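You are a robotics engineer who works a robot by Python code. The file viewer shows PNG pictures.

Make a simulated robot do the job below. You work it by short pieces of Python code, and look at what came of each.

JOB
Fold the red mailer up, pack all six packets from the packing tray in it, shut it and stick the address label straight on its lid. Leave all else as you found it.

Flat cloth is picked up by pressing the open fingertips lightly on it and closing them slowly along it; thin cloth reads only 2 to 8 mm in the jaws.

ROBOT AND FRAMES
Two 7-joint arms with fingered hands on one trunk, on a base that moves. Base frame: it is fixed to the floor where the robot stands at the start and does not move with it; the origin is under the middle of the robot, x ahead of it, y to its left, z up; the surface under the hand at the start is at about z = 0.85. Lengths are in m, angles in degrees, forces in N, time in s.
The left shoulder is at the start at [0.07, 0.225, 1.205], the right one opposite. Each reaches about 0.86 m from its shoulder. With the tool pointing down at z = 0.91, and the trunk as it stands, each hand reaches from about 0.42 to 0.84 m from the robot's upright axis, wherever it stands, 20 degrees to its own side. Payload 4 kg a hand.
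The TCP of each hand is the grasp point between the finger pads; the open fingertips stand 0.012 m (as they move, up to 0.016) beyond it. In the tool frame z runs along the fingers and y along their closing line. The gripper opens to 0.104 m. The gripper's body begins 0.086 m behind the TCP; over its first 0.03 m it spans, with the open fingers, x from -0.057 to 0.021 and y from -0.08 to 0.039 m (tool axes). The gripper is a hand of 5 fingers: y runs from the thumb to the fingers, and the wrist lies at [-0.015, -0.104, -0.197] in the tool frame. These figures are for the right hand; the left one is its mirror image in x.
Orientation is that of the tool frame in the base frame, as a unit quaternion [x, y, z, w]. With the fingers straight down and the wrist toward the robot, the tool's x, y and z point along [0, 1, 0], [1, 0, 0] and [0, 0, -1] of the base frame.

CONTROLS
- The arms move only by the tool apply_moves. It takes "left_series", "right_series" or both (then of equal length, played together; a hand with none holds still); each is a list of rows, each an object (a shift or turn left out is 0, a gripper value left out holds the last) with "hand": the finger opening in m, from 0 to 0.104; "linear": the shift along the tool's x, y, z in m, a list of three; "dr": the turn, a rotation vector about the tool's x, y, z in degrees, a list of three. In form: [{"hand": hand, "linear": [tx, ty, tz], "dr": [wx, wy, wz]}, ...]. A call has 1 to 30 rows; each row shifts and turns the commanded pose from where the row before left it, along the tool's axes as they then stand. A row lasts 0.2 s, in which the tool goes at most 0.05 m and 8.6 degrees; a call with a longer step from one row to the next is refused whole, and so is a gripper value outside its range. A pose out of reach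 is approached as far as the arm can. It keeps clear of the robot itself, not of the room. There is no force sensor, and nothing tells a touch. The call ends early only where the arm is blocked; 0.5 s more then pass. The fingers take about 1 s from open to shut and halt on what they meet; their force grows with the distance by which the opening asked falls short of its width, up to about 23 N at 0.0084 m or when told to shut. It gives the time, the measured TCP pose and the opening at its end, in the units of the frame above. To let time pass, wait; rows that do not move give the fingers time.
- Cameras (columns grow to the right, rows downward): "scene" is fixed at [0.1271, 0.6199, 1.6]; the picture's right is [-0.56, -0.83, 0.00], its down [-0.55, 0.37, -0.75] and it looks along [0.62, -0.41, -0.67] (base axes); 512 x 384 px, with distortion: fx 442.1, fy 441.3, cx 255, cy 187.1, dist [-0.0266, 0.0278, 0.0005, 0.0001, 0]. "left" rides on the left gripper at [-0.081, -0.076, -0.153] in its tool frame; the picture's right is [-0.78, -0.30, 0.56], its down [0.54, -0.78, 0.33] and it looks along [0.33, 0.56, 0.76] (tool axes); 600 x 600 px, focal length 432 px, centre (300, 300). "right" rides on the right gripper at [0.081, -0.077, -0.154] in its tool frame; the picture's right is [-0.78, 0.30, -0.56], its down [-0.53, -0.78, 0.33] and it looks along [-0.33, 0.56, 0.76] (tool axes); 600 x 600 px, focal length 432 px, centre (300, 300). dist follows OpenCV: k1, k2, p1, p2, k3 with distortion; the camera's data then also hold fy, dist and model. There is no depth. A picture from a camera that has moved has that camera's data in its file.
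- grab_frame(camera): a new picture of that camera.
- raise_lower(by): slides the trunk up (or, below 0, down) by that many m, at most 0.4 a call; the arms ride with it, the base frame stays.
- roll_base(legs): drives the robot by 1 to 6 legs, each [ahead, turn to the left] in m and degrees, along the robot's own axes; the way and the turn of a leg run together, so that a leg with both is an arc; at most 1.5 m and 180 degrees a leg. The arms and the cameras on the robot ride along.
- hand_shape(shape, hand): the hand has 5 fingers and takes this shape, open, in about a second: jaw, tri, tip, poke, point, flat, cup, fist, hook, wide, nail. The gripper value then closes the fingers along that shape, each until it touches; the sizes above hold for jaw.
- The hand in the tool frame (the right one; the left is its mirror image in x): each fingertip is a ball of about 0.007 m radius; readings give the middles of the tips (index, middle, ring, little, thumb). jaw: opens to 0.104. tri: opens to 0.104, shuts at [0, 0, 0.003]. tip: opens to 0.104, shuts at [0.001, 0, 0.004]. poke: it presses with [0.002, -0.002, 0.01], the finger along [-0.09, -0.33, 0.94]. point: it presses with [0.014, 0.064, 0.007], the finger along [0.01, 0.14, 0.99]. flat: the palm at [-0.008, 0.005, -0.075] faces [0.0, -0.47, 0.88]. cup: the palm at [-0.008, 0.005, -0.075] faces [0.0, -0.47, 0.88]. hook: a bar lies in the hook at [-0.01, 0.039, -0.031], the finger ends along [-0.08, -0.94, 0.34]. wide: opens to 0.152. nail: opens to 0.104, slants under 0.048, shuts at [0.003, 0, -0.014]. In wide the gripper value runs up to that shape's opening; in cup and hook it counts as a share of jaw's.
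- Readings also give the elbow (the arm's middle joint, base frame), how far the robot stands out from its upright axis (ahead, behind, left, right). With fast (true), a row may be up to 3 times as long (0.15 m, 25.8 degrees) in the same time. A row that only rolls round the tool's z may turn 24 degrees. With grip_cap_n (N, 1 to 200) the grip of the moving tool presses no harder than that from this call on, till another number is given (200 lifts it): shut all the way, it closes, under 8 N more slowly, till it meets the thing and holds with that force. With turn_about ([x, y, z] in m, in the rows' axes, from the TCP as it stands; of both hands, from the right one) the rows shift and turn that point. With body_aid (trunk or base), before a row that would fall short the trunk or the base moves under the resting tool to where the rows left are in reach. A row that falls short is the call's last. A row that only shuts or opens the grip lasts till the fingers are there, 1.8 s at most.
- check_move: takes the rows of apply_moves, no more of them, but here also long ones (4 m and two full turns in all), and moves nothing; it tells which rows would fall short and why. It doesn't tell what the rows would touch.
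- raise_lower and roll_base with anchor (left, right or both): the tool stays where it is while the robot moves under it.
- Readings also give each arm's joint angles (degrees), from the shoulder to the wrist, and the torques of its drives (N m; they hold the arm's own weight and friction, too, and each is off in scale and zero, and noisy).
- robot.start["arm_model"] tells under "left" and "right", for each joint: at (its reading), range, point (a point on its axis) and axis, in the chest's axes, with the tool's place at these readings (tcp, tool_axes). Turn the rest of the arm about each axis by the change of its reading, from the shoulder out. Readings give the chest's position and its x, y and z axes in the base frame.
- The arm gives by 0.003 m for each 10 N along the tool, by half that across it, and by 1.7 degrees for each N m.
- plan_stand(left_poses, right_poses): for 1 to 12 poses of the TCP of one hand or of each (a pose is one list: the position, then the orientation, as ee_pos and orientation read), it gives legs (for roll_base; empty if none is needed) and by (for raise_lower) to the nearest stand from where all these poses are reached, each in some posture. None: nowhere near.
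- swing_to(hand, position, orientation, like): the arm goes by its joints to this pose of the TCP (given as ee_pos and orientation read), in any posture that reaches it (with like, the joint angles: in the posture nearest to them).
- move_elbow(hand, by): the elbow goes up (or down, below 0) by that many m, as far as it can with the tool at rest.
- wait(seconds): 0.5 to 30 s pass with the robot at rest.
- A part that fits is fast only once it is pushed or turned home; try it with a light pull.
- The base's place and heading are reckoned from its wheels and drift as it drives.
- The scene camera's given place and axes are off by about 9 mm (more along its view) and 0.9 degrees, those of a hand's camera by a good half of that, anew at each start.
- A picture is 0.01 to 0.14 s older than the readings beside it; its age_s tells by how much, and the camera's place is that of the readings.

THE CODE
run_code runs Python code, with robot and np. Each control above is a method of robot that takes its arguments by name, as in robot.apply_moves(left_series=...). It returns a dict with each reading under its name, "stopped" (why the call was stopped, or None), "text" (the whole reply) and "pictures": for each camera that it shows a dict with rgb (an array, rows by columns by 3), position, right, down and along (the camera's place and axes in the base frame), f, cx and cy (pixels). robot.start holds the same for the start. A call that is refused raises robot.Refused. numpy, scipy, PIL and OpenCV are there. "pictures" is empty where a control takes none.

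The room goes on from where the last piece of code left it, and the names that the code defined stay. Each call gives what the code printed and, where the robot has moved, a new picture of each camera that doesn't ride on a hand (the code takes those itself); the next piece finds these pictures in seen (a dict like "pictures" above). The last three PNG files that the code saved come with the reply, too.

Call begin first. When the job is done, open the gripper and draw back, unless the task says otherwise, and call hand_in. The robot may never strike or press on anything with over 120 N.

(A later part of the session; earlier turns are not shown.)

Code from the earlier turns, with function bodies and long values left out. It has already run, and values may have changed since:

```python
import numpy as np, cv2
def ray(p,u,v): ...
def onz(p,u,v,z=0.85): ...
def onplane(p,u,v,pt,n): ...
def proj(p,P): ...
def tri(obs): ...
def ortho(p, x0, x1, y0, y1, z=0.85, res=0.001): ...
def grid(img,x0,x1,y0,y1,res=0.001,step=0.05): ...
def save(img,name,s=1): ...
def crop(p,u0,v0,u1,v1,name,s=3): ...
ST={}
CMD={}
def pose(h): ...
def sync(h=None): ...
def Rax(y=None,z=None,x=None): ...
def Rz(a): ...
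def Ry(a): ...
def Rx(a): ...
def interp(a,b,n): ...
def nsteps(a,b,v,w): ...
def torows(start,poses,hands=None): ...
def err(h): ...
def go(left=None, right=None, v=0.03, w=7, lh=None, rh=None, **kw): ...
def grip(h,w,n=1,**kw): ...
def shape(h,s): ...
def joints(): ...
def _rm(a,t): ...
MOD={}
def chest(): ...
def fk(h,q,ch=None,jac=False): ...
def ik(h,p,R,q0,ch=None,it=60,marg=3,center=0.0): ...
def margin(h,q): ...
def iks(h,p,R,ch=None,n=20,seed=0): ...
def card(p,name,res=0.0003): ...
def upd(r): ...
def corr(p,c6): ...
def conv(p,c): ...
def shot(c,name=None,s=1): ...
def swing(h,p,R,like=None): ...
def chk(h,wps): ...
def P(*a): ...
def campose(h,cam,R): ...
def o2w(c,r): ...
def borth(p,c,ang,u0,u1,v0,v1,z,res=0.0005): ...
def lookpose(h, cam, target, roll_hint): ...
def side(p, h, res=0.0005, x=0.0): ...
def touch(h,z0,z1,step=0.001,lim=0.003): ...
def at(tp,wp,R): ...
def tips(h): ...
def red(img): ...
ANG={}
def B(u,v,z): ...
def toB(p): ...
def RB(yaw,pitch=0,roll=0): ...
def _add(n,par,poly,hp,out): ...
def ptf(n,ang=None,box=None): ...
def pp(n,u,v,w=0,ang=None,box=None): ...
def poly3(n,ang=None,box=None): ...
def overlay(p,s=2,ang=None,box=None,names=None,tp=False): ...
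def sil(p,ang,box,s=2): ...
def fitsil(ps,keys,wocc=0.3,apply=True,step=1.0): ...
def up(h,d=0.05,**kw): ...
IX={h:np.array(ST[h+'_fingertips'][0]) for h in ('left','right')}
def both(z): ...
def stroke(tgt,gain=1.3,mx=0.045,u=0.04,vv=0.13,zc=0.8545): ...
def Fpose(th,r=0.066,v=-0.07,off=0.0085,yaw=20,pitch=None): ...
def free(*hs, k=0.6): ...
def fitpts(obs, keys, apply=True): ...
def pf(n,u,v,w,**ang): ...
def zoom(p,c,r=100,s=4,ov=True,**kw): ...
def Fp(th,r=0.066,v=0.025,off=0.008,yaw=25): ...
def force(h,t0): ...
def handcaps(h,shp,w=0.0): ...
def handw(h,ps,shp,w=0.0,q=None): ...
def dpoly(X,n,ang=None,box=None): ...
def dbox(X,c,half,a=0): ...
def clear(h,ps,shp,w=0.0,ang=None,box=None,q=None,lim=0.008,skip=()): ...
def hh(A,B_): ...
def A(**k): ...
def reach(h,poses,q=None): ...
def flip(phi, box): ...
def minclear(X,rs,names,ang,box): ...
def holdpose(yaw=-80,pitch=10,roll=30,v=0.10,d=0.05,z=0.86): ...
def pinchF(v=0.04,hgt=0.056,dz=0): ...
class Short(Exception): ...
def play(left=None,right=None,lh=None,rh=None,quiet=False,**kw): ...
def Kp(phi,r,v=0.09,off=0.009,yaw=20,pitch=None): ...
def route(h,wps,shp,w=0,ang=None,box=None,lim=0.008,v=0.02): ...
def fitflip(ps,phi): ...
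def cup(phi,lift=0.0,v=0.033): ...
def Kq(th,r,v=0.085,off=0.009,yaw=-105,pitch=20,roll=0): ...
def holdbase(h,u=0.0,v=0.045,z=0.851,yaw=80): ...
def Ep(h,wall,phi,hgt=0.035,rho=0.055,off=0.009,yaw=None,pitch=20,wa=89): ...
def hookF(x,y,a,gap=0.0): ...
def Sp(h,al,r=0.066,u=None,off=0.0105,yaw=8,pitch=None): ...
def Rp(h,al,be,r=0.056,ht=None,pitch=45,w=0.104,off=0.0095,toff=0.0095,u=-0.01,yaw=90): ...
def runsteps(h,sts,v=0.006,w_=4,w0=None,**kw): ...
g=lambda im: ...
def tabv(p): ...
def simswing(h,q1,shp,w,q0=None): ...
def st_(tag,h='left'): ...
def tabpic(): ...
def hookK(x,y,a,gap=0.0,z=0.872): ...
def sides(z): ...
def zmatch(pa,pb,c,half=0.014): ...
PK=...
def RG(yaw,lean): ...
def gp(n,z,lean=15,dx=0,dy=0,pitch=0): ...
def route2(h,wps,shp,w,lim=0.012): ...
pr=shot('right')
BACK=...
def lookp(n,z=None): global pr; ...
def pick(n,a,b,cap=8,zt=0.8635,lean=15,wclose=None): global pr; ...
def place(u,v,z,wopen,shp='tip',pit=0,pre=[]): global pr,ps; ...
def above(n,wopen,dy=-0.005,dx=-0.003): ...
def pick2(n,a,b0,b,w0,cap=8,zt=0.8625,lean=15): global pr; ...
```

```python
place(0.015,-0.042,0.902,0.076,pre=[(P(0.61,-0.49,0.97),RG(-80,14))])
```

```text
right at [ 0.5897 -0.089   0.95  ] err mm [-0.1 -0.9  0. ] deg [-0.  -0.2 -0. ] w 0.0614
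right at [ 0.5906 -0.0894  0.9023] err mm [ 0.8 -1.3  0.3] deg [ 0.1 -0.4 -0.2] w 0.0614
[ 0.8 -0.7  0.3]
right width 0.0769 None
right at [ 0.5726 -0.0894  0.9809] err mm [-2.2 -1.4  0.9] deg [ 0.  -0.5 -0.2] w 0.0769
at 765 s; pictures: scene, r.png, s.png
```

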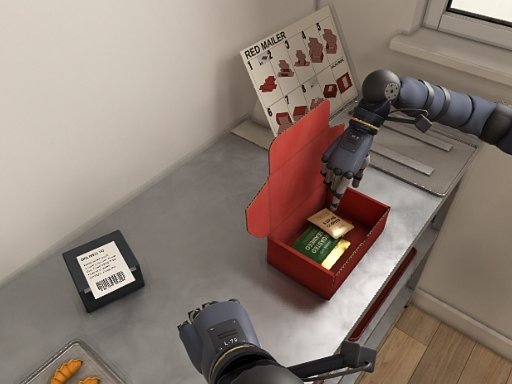

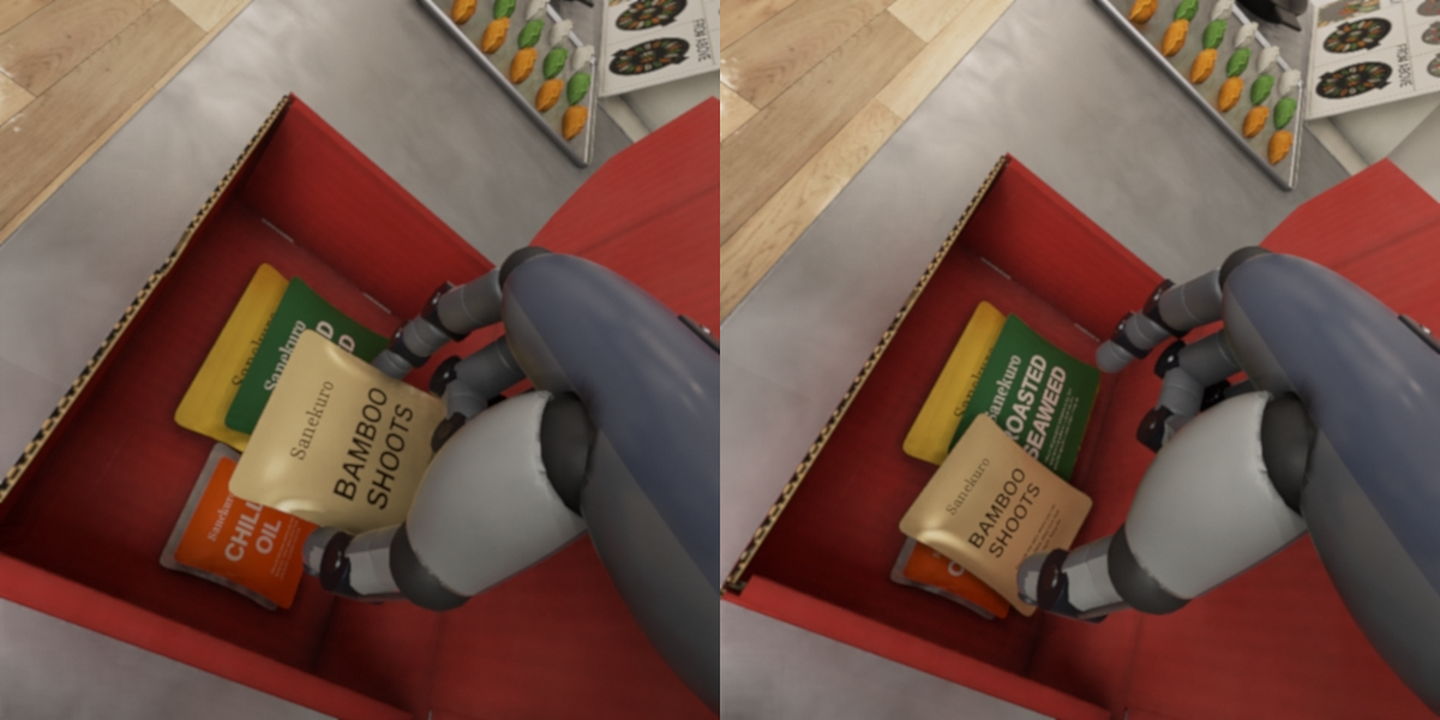

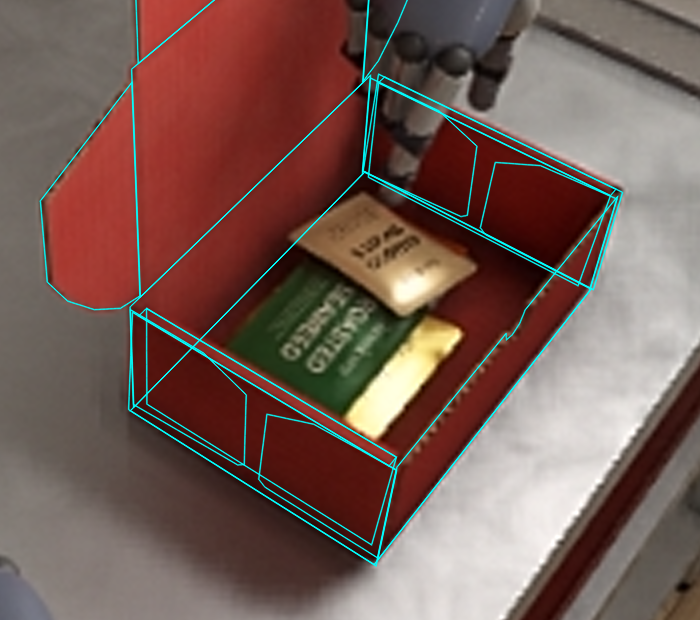

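```python
go(right=BACK,v=0.04,w=8,rh=0.09)
wp=[(P(0.68,-0.50,0.97),RG(-80,15)),gp('soy',0.93,dy=0.007,dx=-0.002),gp('soy',0.89,dy=0.007,dx=-0.002)]
route2('right',wp,'tip',0.09)
go(right=wp,v=0.025,w=7); joints()
lookp('soy')
```

```text
right at [ 0.6201 -0.4195  0.9802] err mm [0.1 0.5 0.2] deg [ 0.1 -0.3 -0.1] w 0.0901
0 [ 89.  60. -84.  83.  47. -91. 105.] e 0.0
1 [ 83.  43. -74.  43.  41. -81.  96.] e 0.0
2 [ 78.  42. -70.  42.  37. -78.  97.] e 0.0
right every row is in reach
right at [ 0.7501 -0.5643  0.8899] err mm [ 0.1 -1.3 -0.1] deg [-0.1 -0.1  0.1] w 0.0901
L [-7.1, 85.2, 35.4, 117.9, 100.7, -68.2, -1.9] elb [0.1316 0.5571 1.1053]
R [73.3, 40.3, -56.6, 41.6, 27.9, -79.9, 93.7] elb [ 0.3804 -0.4225  1.0612]
ortho: a=0.830-0.0002*row, b=-0.490-0.0002*col
[[ 0.7514 -0.6167  0.8858]
 [ 0.7294 -0.5603  0.9331]
 [ 0.7121 -0.5576  0.9365]
 [ 0.6995 -0.5562  0.9405]
 [ 0.7504 -0.5113  0.8869]]
at 773 s; pictures: scene, r.png, o.png
```

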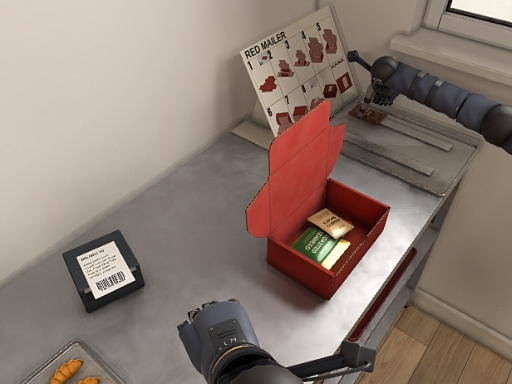

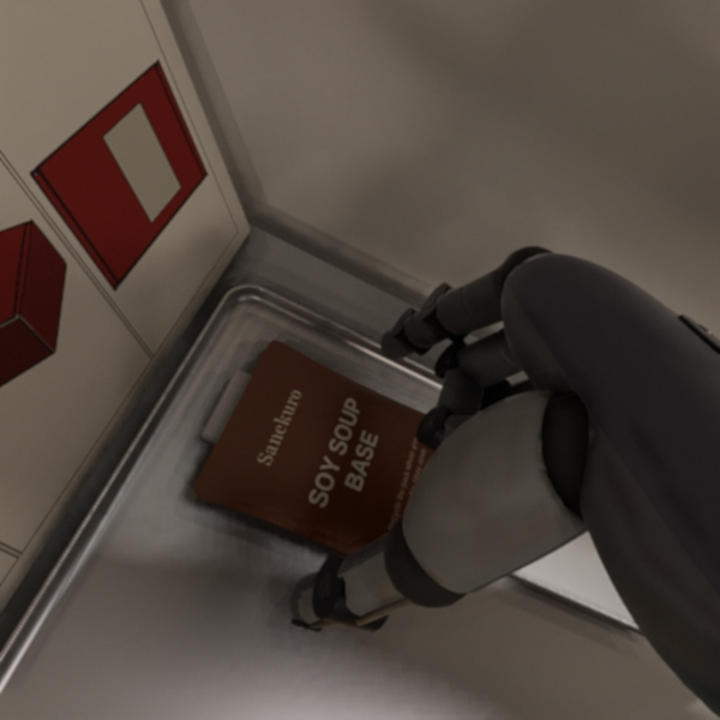

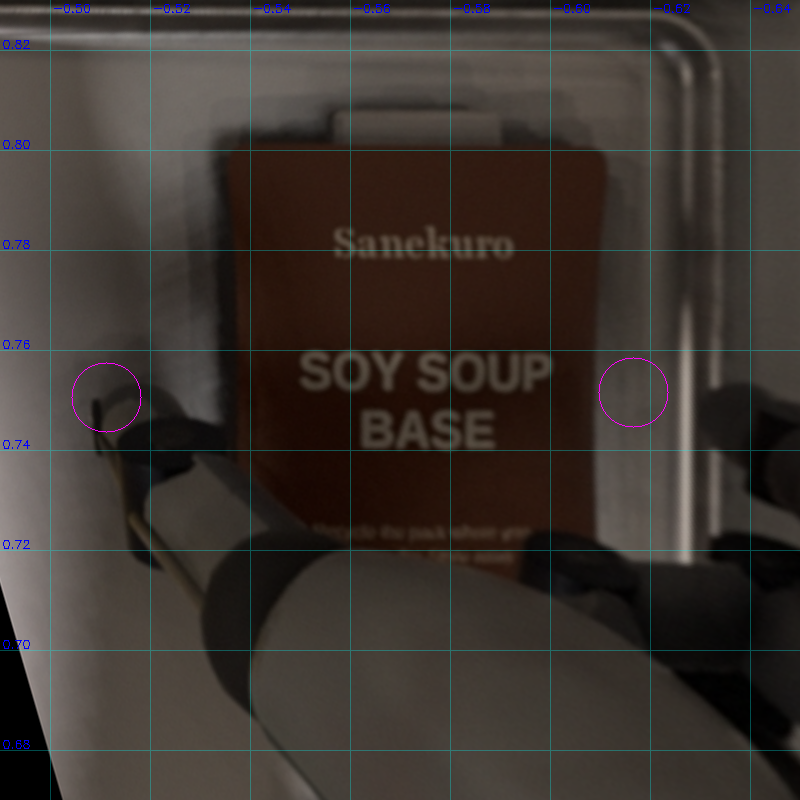

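```python
pick2('soy',0.752,-0.563,-0.569,0.09,zt=0.8635,cap=10)
```

```text
right at [ 0.7529 -0.5629  0.8647] err mm [0.9 0.1 1.2] deg [-0.1 -0.1  0.1] w 0.0902
[[ 0.7542 -0.6153  0.8606]
 [ 0.7532 -0.5099  0.8617]] [ 1.9 -0.7 -0.1]
right width 0.0824 None
[[ 0.7543 -0.6089  0.8607]
 [ 0.7535 -0.5271  0.8618]] [0.1 1.9 4.8]
right at [ 0.7527 -0.5694  0.9119] err mm [ 0.7 -0.4  1.9] deg [-0.1 -0.1  0.1] w 0.0798
[[ 0.7538 -0.609   0.9064]
 [ 0.7543 -0.5292  0.908 ]]
at 779 s; pictures: scene, r.png
```

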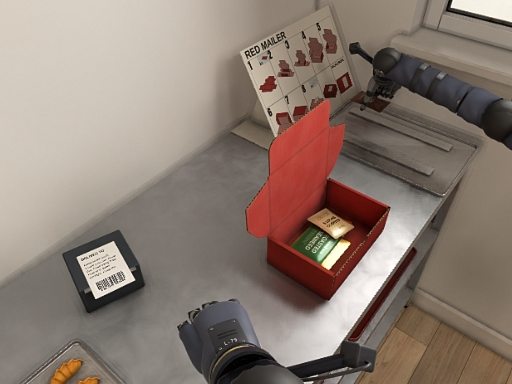

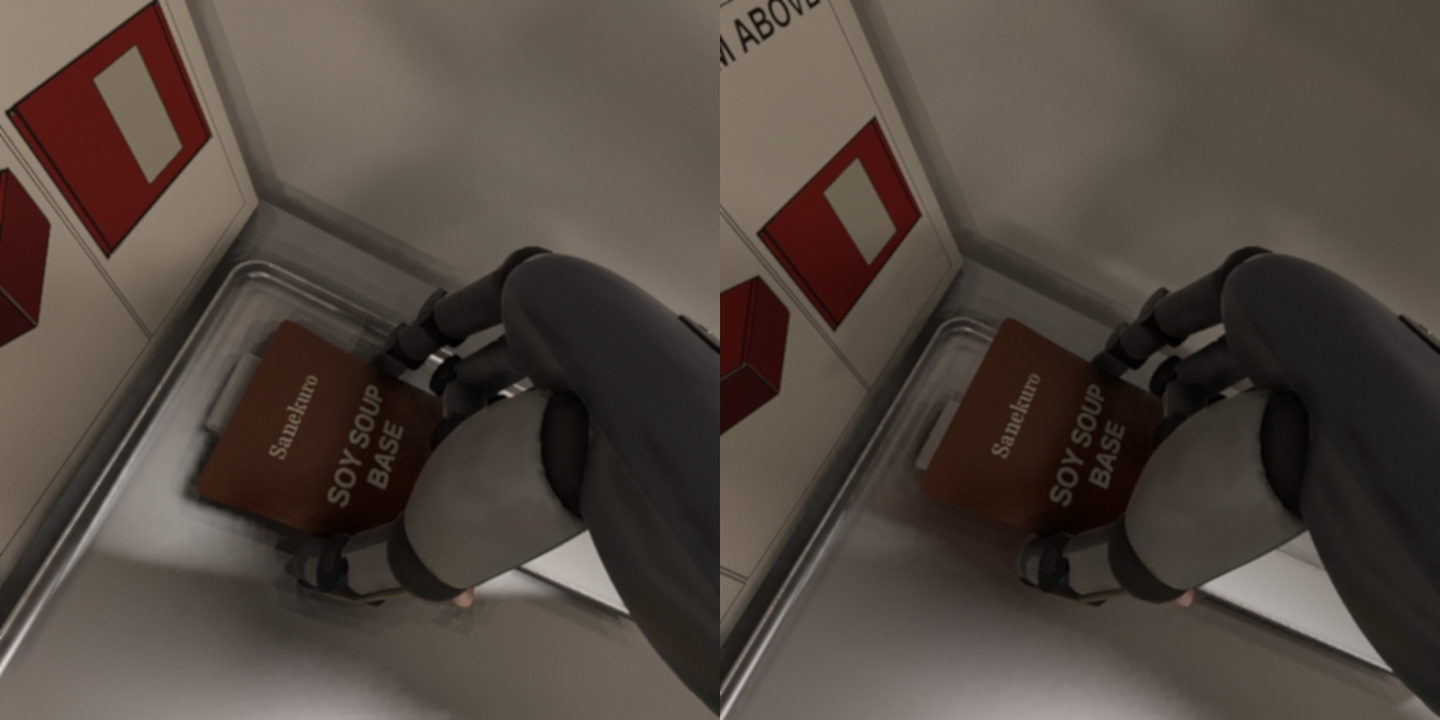

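```python
place(0.017,0.038,0.908,0.084,pre=[(P(0.66,-0.49,0.97),RG(-80,14))])
```

```text
right at [ 0.5927 -0.0075  0.9499] err mm [ 0.5  0.6 -0.1] deg [-0.3  0.1 -0. ] w 0.0781
right at [ 0.5917 -0.0089  0.9093] err mm [-0.5 -0.8  1.3] deg [ 0.1 -0.2  0.1] w 0.078
[ 0.2 -2.1  0.3]
right width 0.0828 None
right at [ 0.5753 -0.0065  0.9817] err mm [0.1 1.5 1.7] deg [ 0.1 -0.2  0.1] w 0.0837
at 794 s; pictures: scene, r.png, s.png
```

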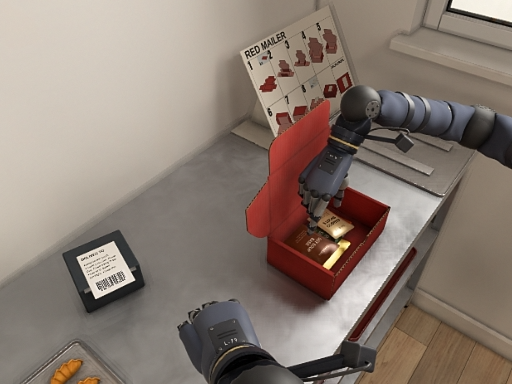

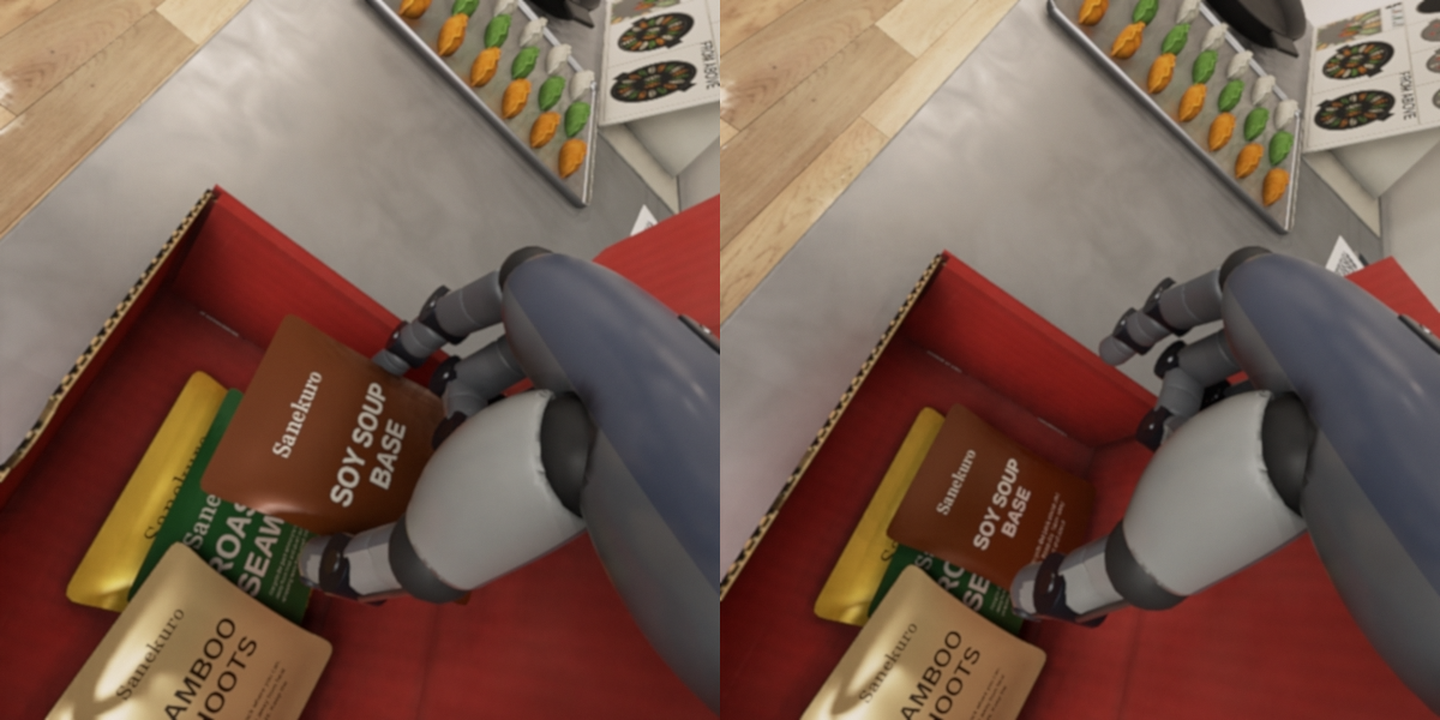

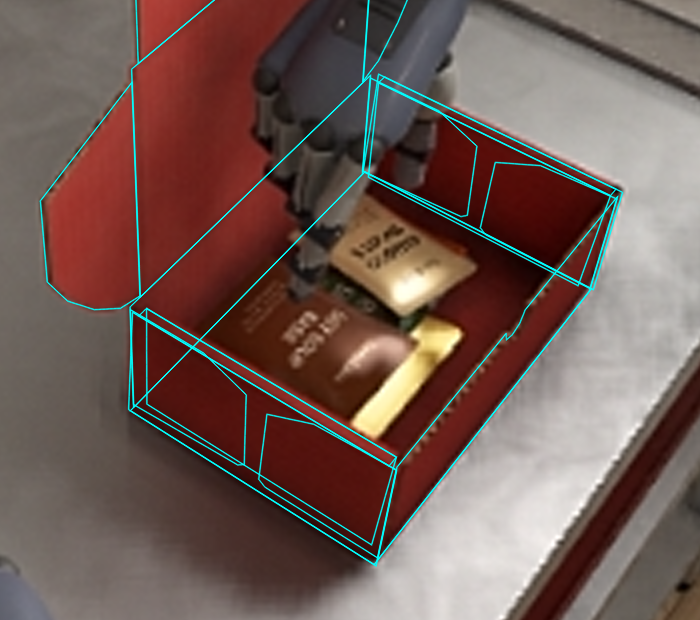

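```python
go(right=[(B(-0.02,0.0,1.0),RB(90)),(P(0.53,-0.2,1.02),RG(70,3)),(P(0.52,-0.30,1.02),RG(20,10))],v=0.04,w=8)
r=upd(robot.raise_lower(by=0.12));upd(robot.wait(seconds=0.5));sync()
print(ST['chest position']);joints();print(pose('left')[0],pose('right')[0])
print(MOD['right']['rng'].tolist())
SG={'left':1,'right':-1};SN={'left':'l','right':'r'}
def flappose(h,th,yaw,roll=60,uu=0.255,vv=0.158,pitch=0,off=0.0083,**ang):
    s=SG[h];n='D'+SN[h];ang[n]=th
    return at(IX[h],pf(n,uu,s*vv,-off,**ang),RB(s*yaw,pitch,-s*roll))
def tuckpose(h,v,uu=0.335,roll=20,pitch=0,**ang):
    s=SG[h];a=A(**ang);tilt=a['K']+a['lid']+a['T']-90
    return at((0,0,0.003),pf('T',uu,v,0,**ang),RB(0,tilt+pitch,-s*roll))
for h,o in (('right','left'),('left','right')):
    hp=tuckpose(o,SG[h]*0.04)
    so=iks(o,*hp);print(o,'hold',[(np.round(x[0]).tolist(),round(x[1])) for x in so[:2]],clear(o,hp,'jaw',0.03))
    for th,yaw in ((0,-15),(30,-5),(60,5),(100,15)):
        ps_=flappose(h,th,yaw);sol=iks(h,*ps_,n=10)
        q=sol[0][0] if sol else None
        print(h,th,ps_[0].round(3),None if q is None else (np.round(q),round(sol[0][1])),clear(h,ps_,'point',0,A(**{'D'+SN[h]:th}),q=q),hh(handw(h,ps_,'point',0,q),handw(o,hp,'jaw',0,so[0][0])))
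```

```text
right at [ 0.5193 -0.2995  1.0209] err mm [-0.7  0.5  0.9] deg [ 0.5 -0.5  0.2] w 0.0837
[ 0.0499 -0.0001  1.2454]
L [-6.2, 85.1, 34.5, 117.9, 100.6, -68.2, -1.8] elb [0.1319 0.5557 1.227 ]
R [68.7, 84.8, -52.3, 129.6, 76.1, -62.7, 27.1] elb [ 0.1686 -0.5523  1.2397]
[0.5005 0.3606 1.1996] [ 0.5211 -0.2992  1.1412]
[[-66.0, 170.0], [-23.0, 147.0], [-147.0, 147.0], [2.0, 144.0], [-164.0, 164.0], [-115.0, 115.0], [-172.0, 172.0]]
left hold [([97.0, 12.0, -90.0, 80.0, -110.0, 65.0, -99.0], 35), ([94.0, 12.0, -86.0, 80.0, 67.0, -68.0, 79.0], 35)] 
right 0 [ 0.61  -0.227  1.016] (array([ 26.,  36.,  -5.,  85.,  94., -75.,  10.]), 40) indextip/Dr:1 index/Dr:5 indextip~indextip:123
right 30 [ 0.581 -0.213  1.018] (array([ 13.,  34.,   4., 102.,  84., -68.,  24.]), 42) indextip/Dr:1 indextip~indextip:123
right 60 [ 0.558 -0.186  1.019] (array([   5.,   50.,   -9.,  117., -104.,   42., -134.]), 27) indextip/Dr:1 indextip~indextip:118
right 100 [ 0.548 -0.142  1.02 ] (array([ 36.,  69., -59., 128.,  17., -27., 123.]), 16) indextip/Dr:0 indextip~thumbtip:99
right hold [([93.0, 27.0, -85.0, 91.0, -111.0, 67.0, -105.0], 48), ([88.0, 27.0, -78.0, 91.0, 65.0, -71.0, 73.0], 44)] 
left 0 [0.614 0.135 1.017] (array([ 28.,  28., -10.,  91.,  84., -70.,  19.]), 45) indextip/Dl:2 index/Dl:6 indextip~indextip:123
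left 30 [0.584 0.122 1.019] (array([ 17.,  26.,  -6., 107.,  71., -65.,  33.]), 37) indextip/Dl:2 indextip~indextip:123
left 60 [0.561 0.095 1.021] (array([ 10.,  22.,  -7., 120.,  53., -62.,  48.]), 24) indextip/Dl:2 indextip~indextip:117
left 100 [0.549 0.051 1.021] (array([  7.,  17., -16., 128.,  28., -61.,  66.]), 16) indextip/Dl:1 indextip~thumbtip:99
at 799 s; pictures: scene
```

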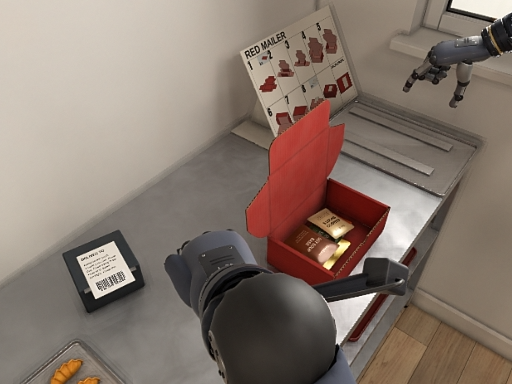

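```python
shape('left','point')
p_,R_=flappose('left',45,0)
wp=[(P(0.55,0.28,1.10),RB(-10,5,-30)),(p_+P(0.02,0.10,0.0),R_)]
route2('left',wp,'point',0)
go(left=wp,v=0.03,w=7);joints()
pl=shot('left');save(overlay(pl,2),'l',0.9)
```

```text
0 [-31. 104.  24. 114. 117. -30.  16.] e 0.0
1 [-63. 111.  39. 111. 161.  -8.  -6.] e 0.0433
left every row is in reach
left at [0.5897 0.2087 1.02  ] err mm [-1.3 -1.4  0.1] deg [-0.   0.3  0.1] w 0.0962
L [16.3, 51.3, -15.1, 103.9, 92.6, -45.8, 30.1] elb [0.1938 0.4797 1.0502]
R [72.3, 85.1, -56.2, 129.6, 76.1, -62.1, 27.2] elb [ 0.1668 -0.5524  1.2412]
at 805 s; pictures: scene, l.png
```

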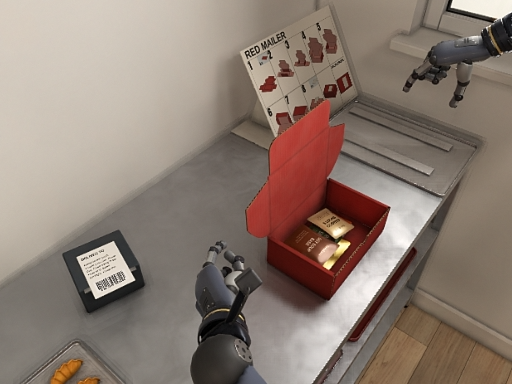

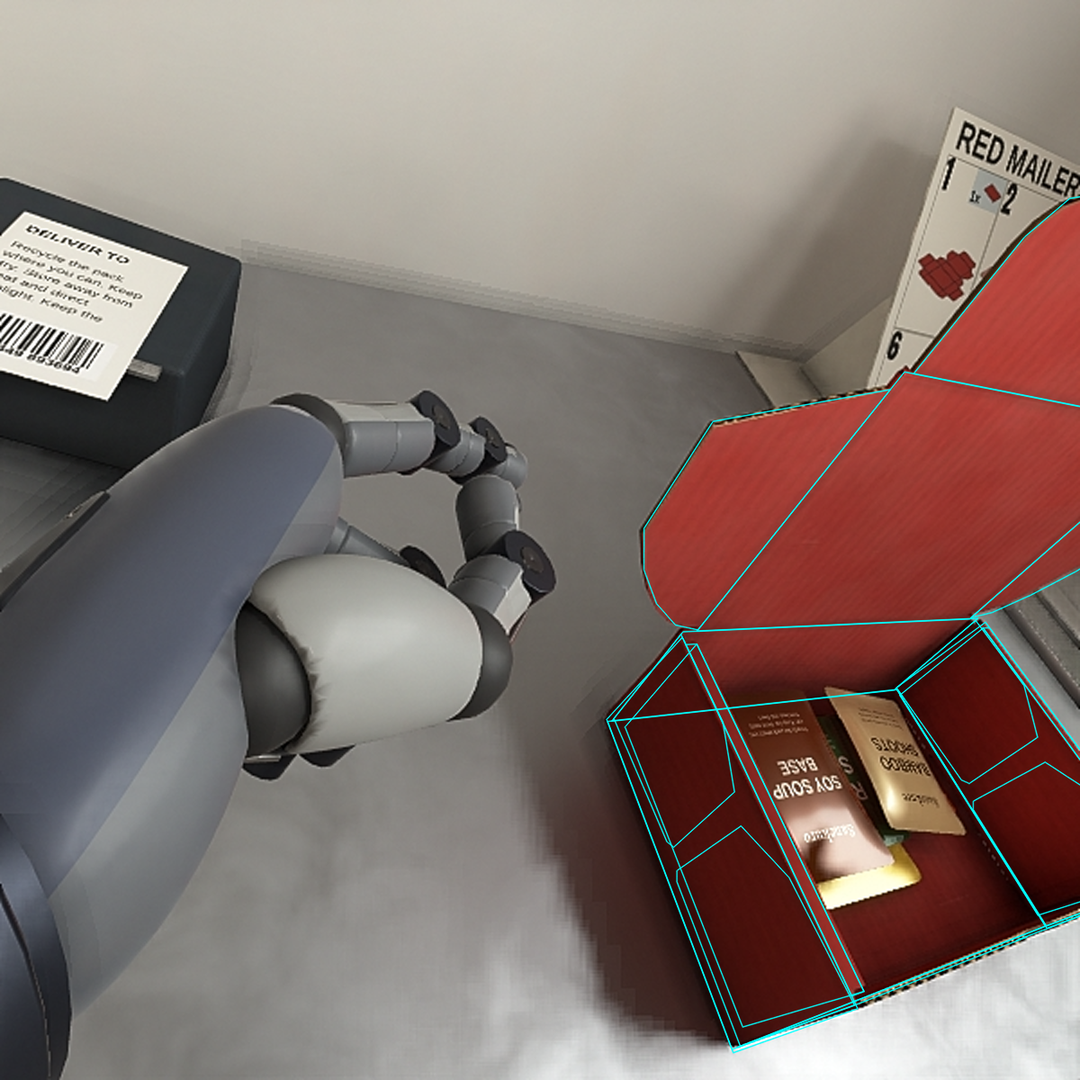

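```python
shape('right','jaw');grip('right',0.04)
hp=tuckpose('right',0.04)
wp=[(P(0.56,-0.25,1.22),RB(0,0,10)),(hp[0]+P(0.004,-0.02,0.09),hp[1]),hp]
route2('right',wp,'jaw',0.04,lim=0.008)
go(right=wp[:2],v=0.035,w=7);free('right')
go(right=wp[2],v=0.015);joints()
print(toB(tips('right')).round(4),toB(pf('T',0.335,0.04,0)))
pr=shot('right');save(overlay(pr,2),'r',0.6)
ps=shot('scene');save(overlay(ps,2),'s')
```

```text
right width 0.0397 None
0 [104.  66. -75. 115.  84. -82.  54.] e 0.0
1 [101.  28. -80.  86.  78. -74.  69.] e 0.0
2 [ 89.  27. -80.  91.  66. -70.  74.] e 0.0
right every row is in reach
right at [ 0.6729 -0.0281  1.2006] err mm [-0.  -0.6 -1.5] deg [-0.3  0.4 -0.1] w 0.04
right at [ 0.6675 -0.0071  1.1129] err mm [-1.5  0.5  0.8] deg [-0.2  0.2 -0.1] w 0.04
L [16.0, 51.1, -15.1, 103.7, 92.6, -45.7, 29.7] elb [0.1938 0.4812 1.052 ]
R [78.4, 23.6, -64.7, 90.5, 57.2, -79.6, 68.6] elb [ 0.4249 -0.3374  1.1939]
[[ 0.1193  0.0455  1.1089]
 [ 0.1199  0.0313  1.1032]
 [ 0.1183  0.0146  1.1008]
 [ 0.1207 -0.0052  1.1076]
 [ 0.0639  0.0411  1.113 ]] [0.0936 0.04   1.1093]
at 812 s; pictures: scene, r.png, s.png
```

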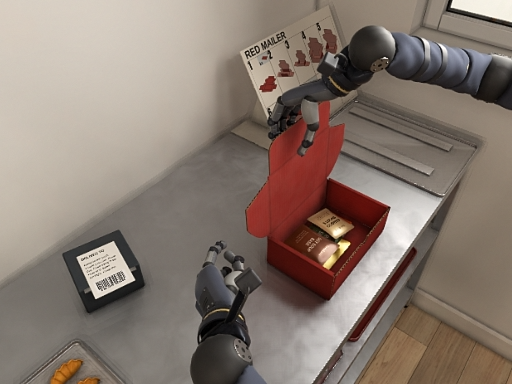

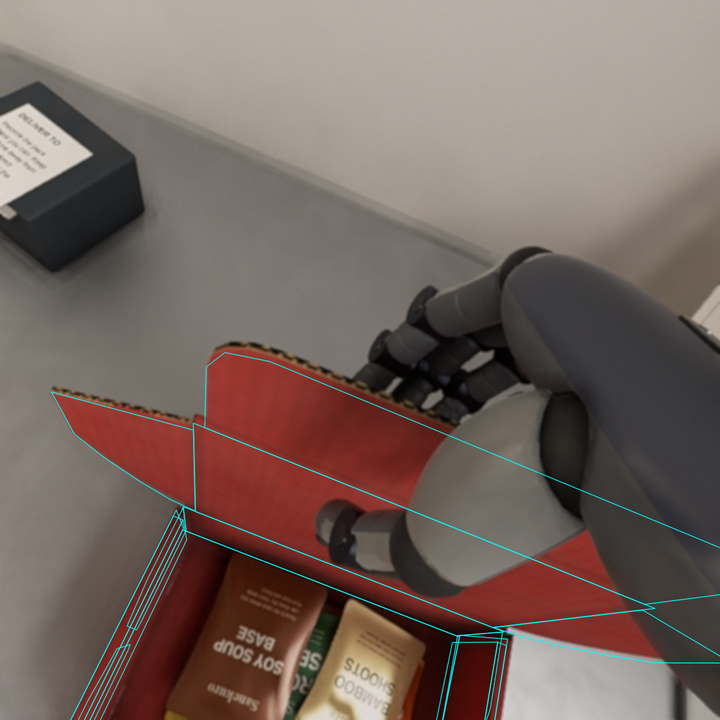

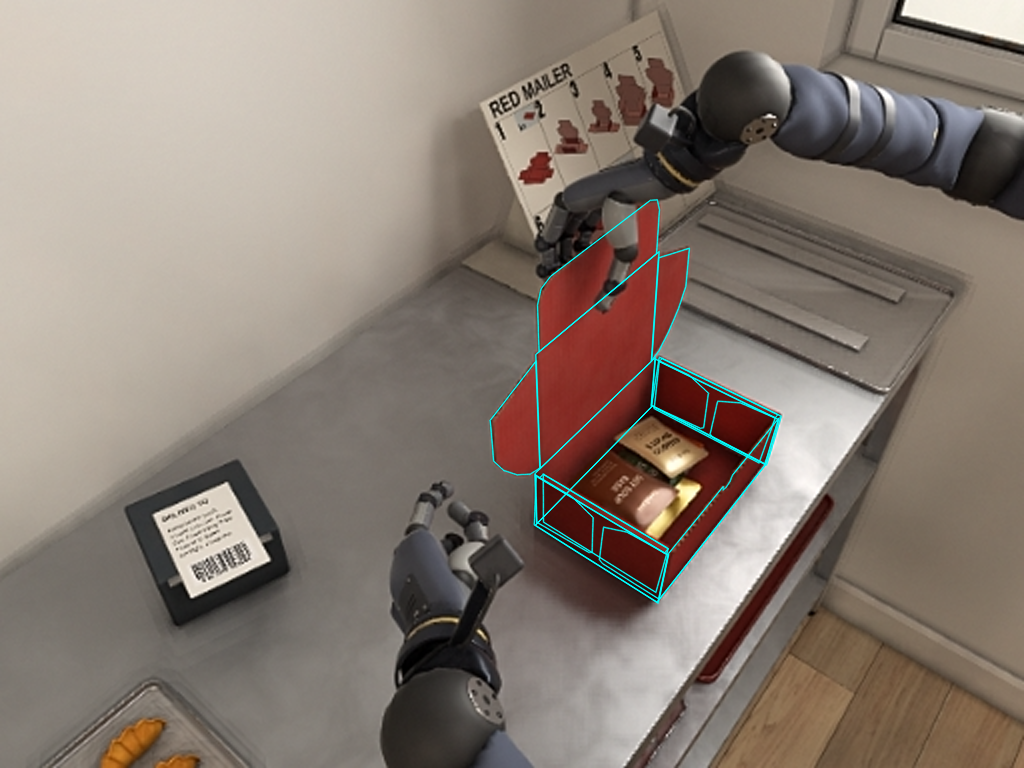

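```python
print(np.round(ST['left_fingertips'],4),IX)
grip('right',0.0,n=2,grip_cap_n=15)
print(toB(tips('right')).round(4))
t0=ST['right_joint torques']
ANG['lid']=-4
hp=tuckpose('right',0.04)
go(right=(hp[0]+P(0,0,-0.002),hp[1]),v=0.005);print(force('right',t0).round(1))
p_,R_=flappose('left',0,-15)
wp=[(p_+P(0.012,0.07,0.0),R_),(p_+P(0.012,0,0.0),R_)]
route2('left',wp,'point',0,lim=0.006)
go(left=wp,v=0.02,w=6);joints()
pl=shot('left');save(overlay(pl,2),'l',0.8)
ps=shot('scene');save(overlay(ps,2),'s')
```

```text
[[-0.0137  0.0617  0.    ]
 [ 0.0105 -0.0072 -0.0574]
 [ 0.0256 -0.0094 -0.0633]
 [ 0.0363 -0.0093 -0.0667]
 [-0.0181  0.0309 -0.0273]] {'left': array([-0.0138,  0.0626,  0.0004]), 'right': array([ 0.0143,  0.0637, -0.0009])}
right width 0.0 None
[[ 0.0952  0.0483  1.1117]
 [ 0.0964  0.0299  1.1062]
 [ 0.0955  0.0138  1.1034]
 [ 0.0953 -0.0059  1.1094]
 [ 0.082   0.0409  1.1108]]
right at [ 0.68   -0.0066  1.1087] err mm [-0.2  1.  -0.3] deg [ 0.1 -0.   0.3] w 0.0
[0.7 1.  3.4]
0 [ 32.  37. -15.  80.  98. -69.   9.] e 0.0
  seg 1 [0.632 0.135 1.016] thumbtip/Dl:4
1 [ 33.  33. -20.  86.  91. -63.  17.] e 0.0
left every row is in reach
left at [0.6301 0.1348 1.0169] err mm [-1.7 -0.2  0.8] deg [-0.3  0.1 -0.2] w 0.0962
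L [34.3, 36.6, -25.5, 86.5, 95.8, -59.2, 16.8] elb [0.2875 0.4157 1.0381]
R [79.1, 21.7, -63.9, 84.5, 60.5, -79.8, 64.7] elb [ 0.4306 -0.3284  1.1952]
at 817 s; pictures: scene, l.png, s.png
```

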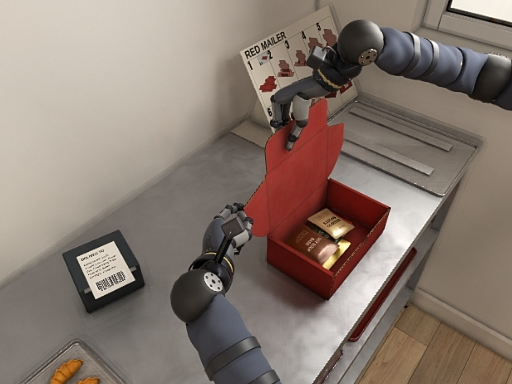

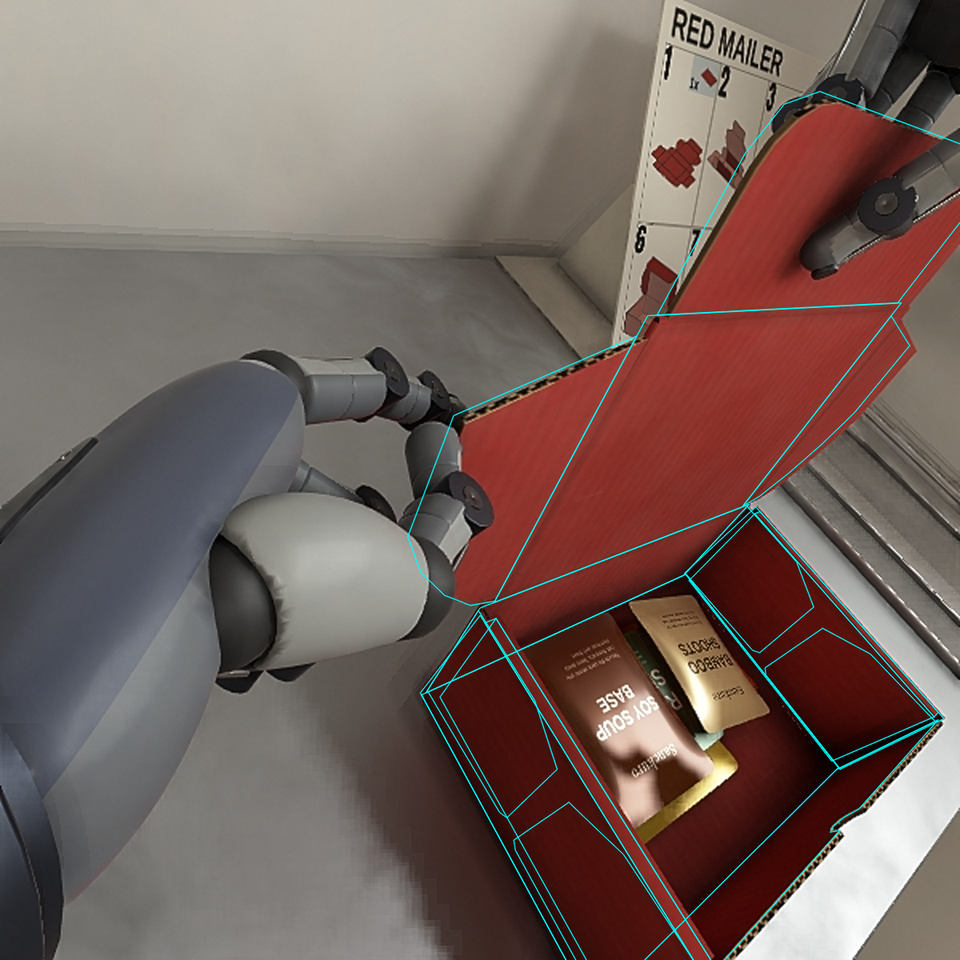

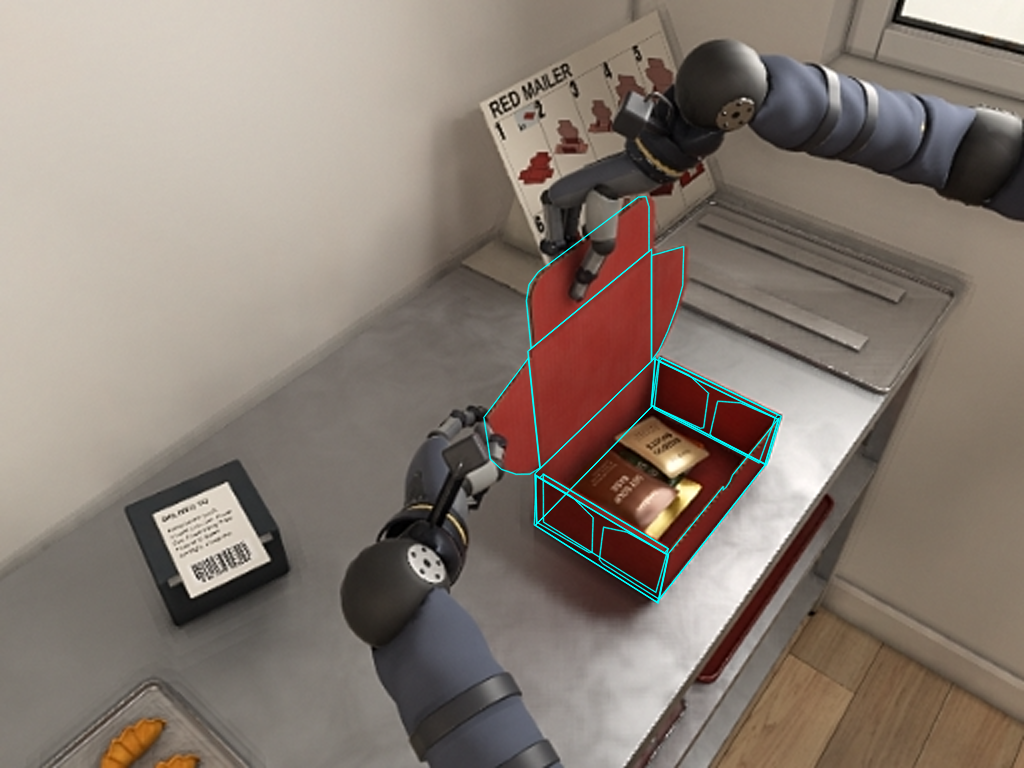

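```python
fyaw=lambda th:np.interp(th,[0,30,60,100],[-15,-5,5,12])
free('left');t0=ST['left_joint torques']
play(left=[flappose('left',th,fyaw(th)) for th in np.arange(-5,66,5)]);print(force('left',t0).round(1))
ANG['Dl']=65
pl=shot('left');save(overlay(pl,2),'l',0.8)
ps=shot('scene');save(overlay(ps,4)[500:1260,800:1640],'s')
```

```text
left at [0.5632 0.0915 1.0232] err mm [-1.2  0.7  0.5] deg [-0.   0.3  0.3] w 0.0962
[4.1 1.2 2.3]
at 821 s; pictures: scene, l.png, s.png
```

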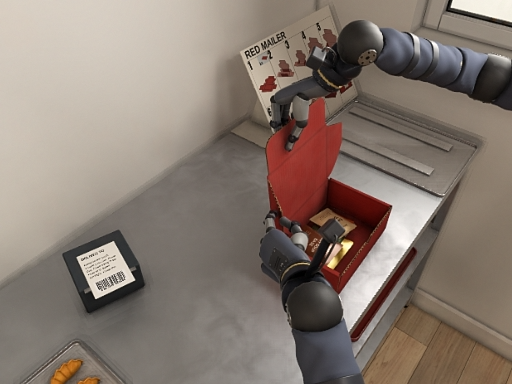

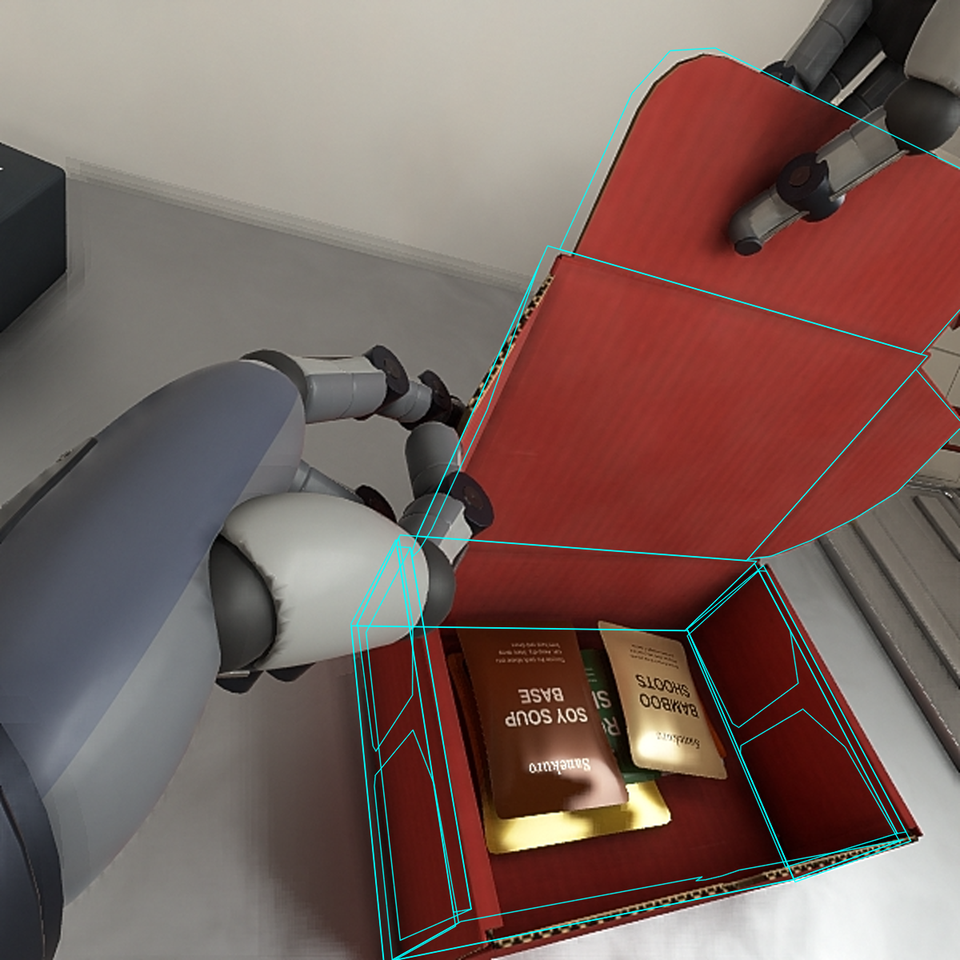

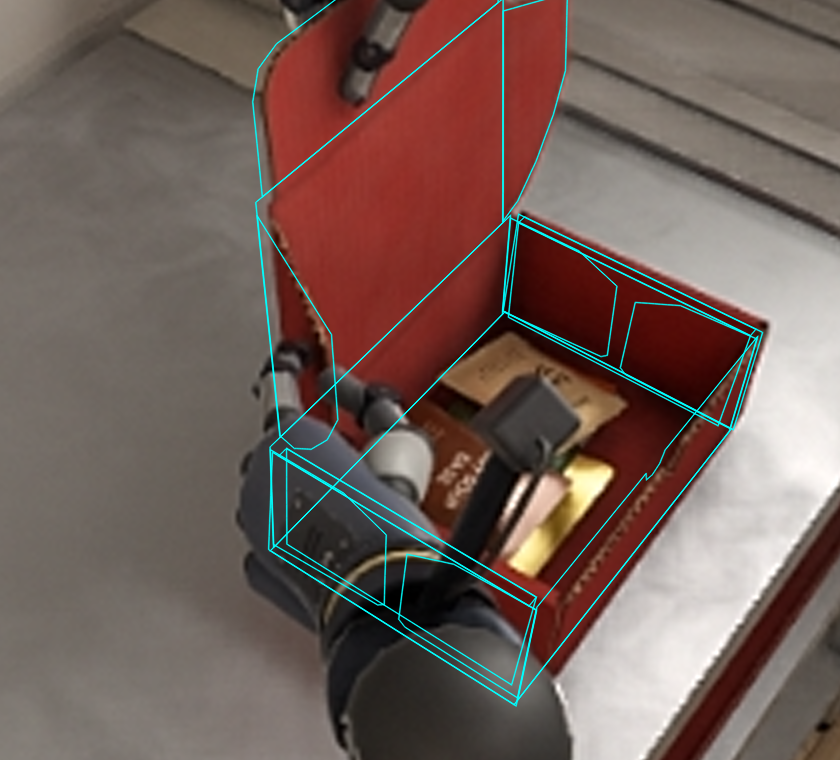

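```python
S=1.6
fitpts([(pl,'F',-0.1538,-0.1152,917/S,837/S),(pl,'F',-0.1538,0.1152,489/S,946/S),(pl,'lid',0.3037,0.1068,557/S,255/S),(pl,'lid',0.1545,-0.1068,752/S,558/S),(pl,'F',-0.1435,0,722/S,888/S)],['x','y','a','lid'],apply=False)
fitsil([pl,ps],['x','y','a','lid','T'],wocc=0.2)
save(overlay(pl,2),'l',0.8);save(overlay(ps,4)[300:1260,800:1640],'s')
```

```text
fit {'x': 0.5706, 'y': -0.0522, 'a': 1.6475, 'lid': -5.3393} res [-1.7  0.5  0.2 -0.7 -0.4  0.4 -1.1  2.   1.8 -0.3]
fit {'x': 0.5713, 'y': -0.0513, 'a': 1.2807, 'lid': -4.5459, 'T': -0.884} 7236
at 821 s; pictures: l.png, s.png
```

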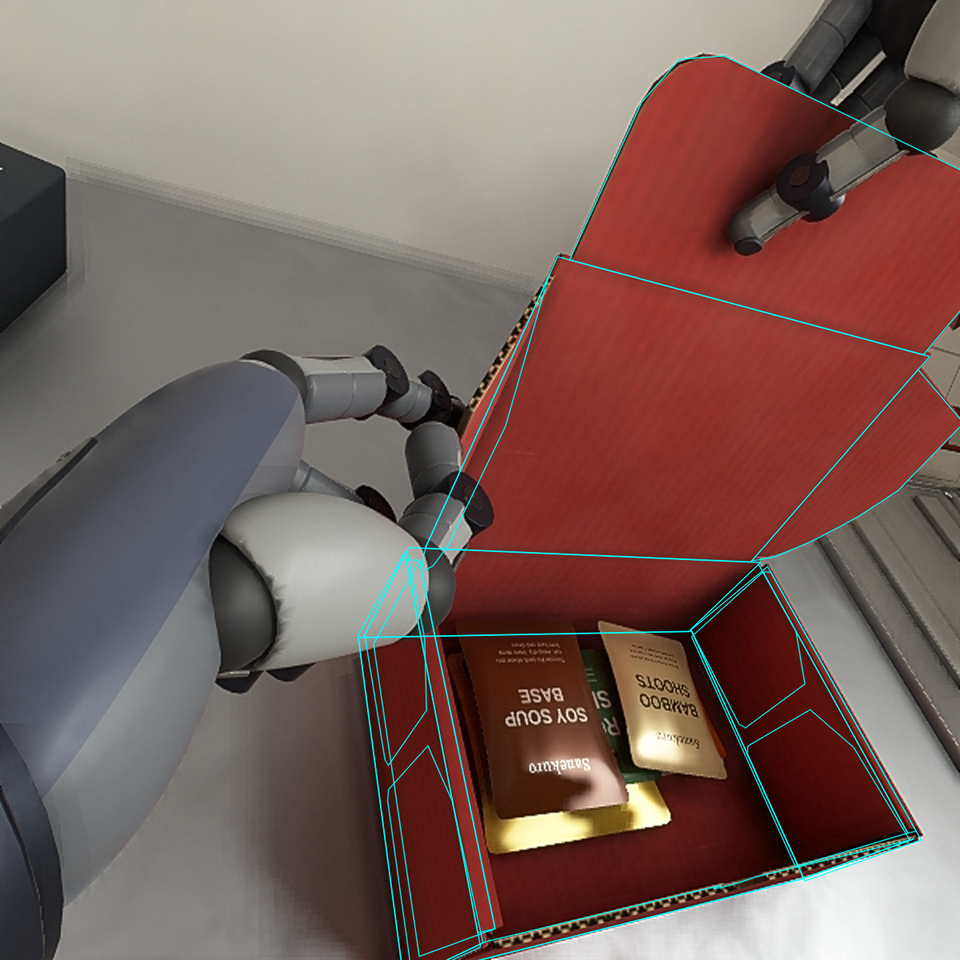

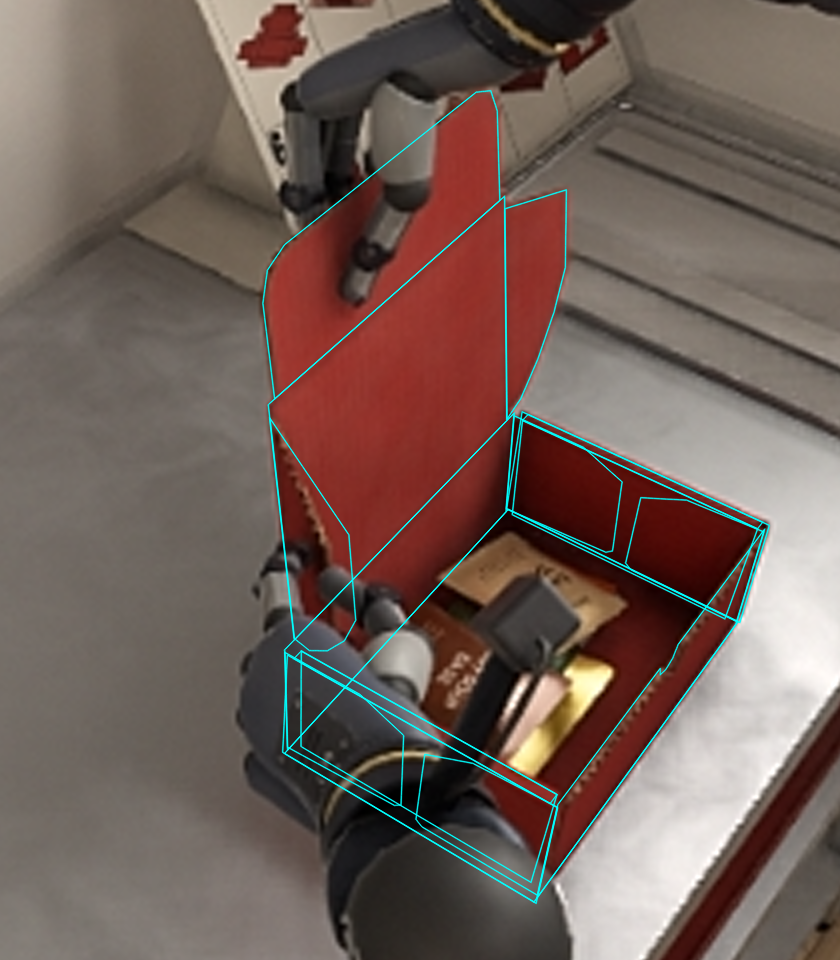

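```python
up('right',-0.002,v=0.002)
t0=ST['left_joint torques']
play(left=[flappose('left',th,fyaw(th)) for th in np.arange(57,103,5)]);print(force('left',t0).round(1))
ANG['Dl']=98
pl=shot('left');ps=shot('scene')
fitsil([pl,ps],['x','y','a','lid','T'],wocc=0.2)
save(overlay(pl,2),'l',0.8);save(overlay(ps,4)[300:1260,800:1640],'s')
```

```text
right at [ 0.6801 -0.0079  1.1097] err mm [-0.1 -0.3  2.7] deg [-0.  -0.1  0.6] w 0.0
left at [0.5495 0.0459 1.0246] err mm [-0.7 -0.7  0.3] deg [-0.3  0.2  0.3] w 0.0961
[0.2 5.  1.8]
fit {'x': 0.5697, 'y': -0.0518, 'a': 1.4249, 'lid': -4.192, 'T': -2.7991} 8305
at 824 s; pictures: scene, l.png, s.png
```

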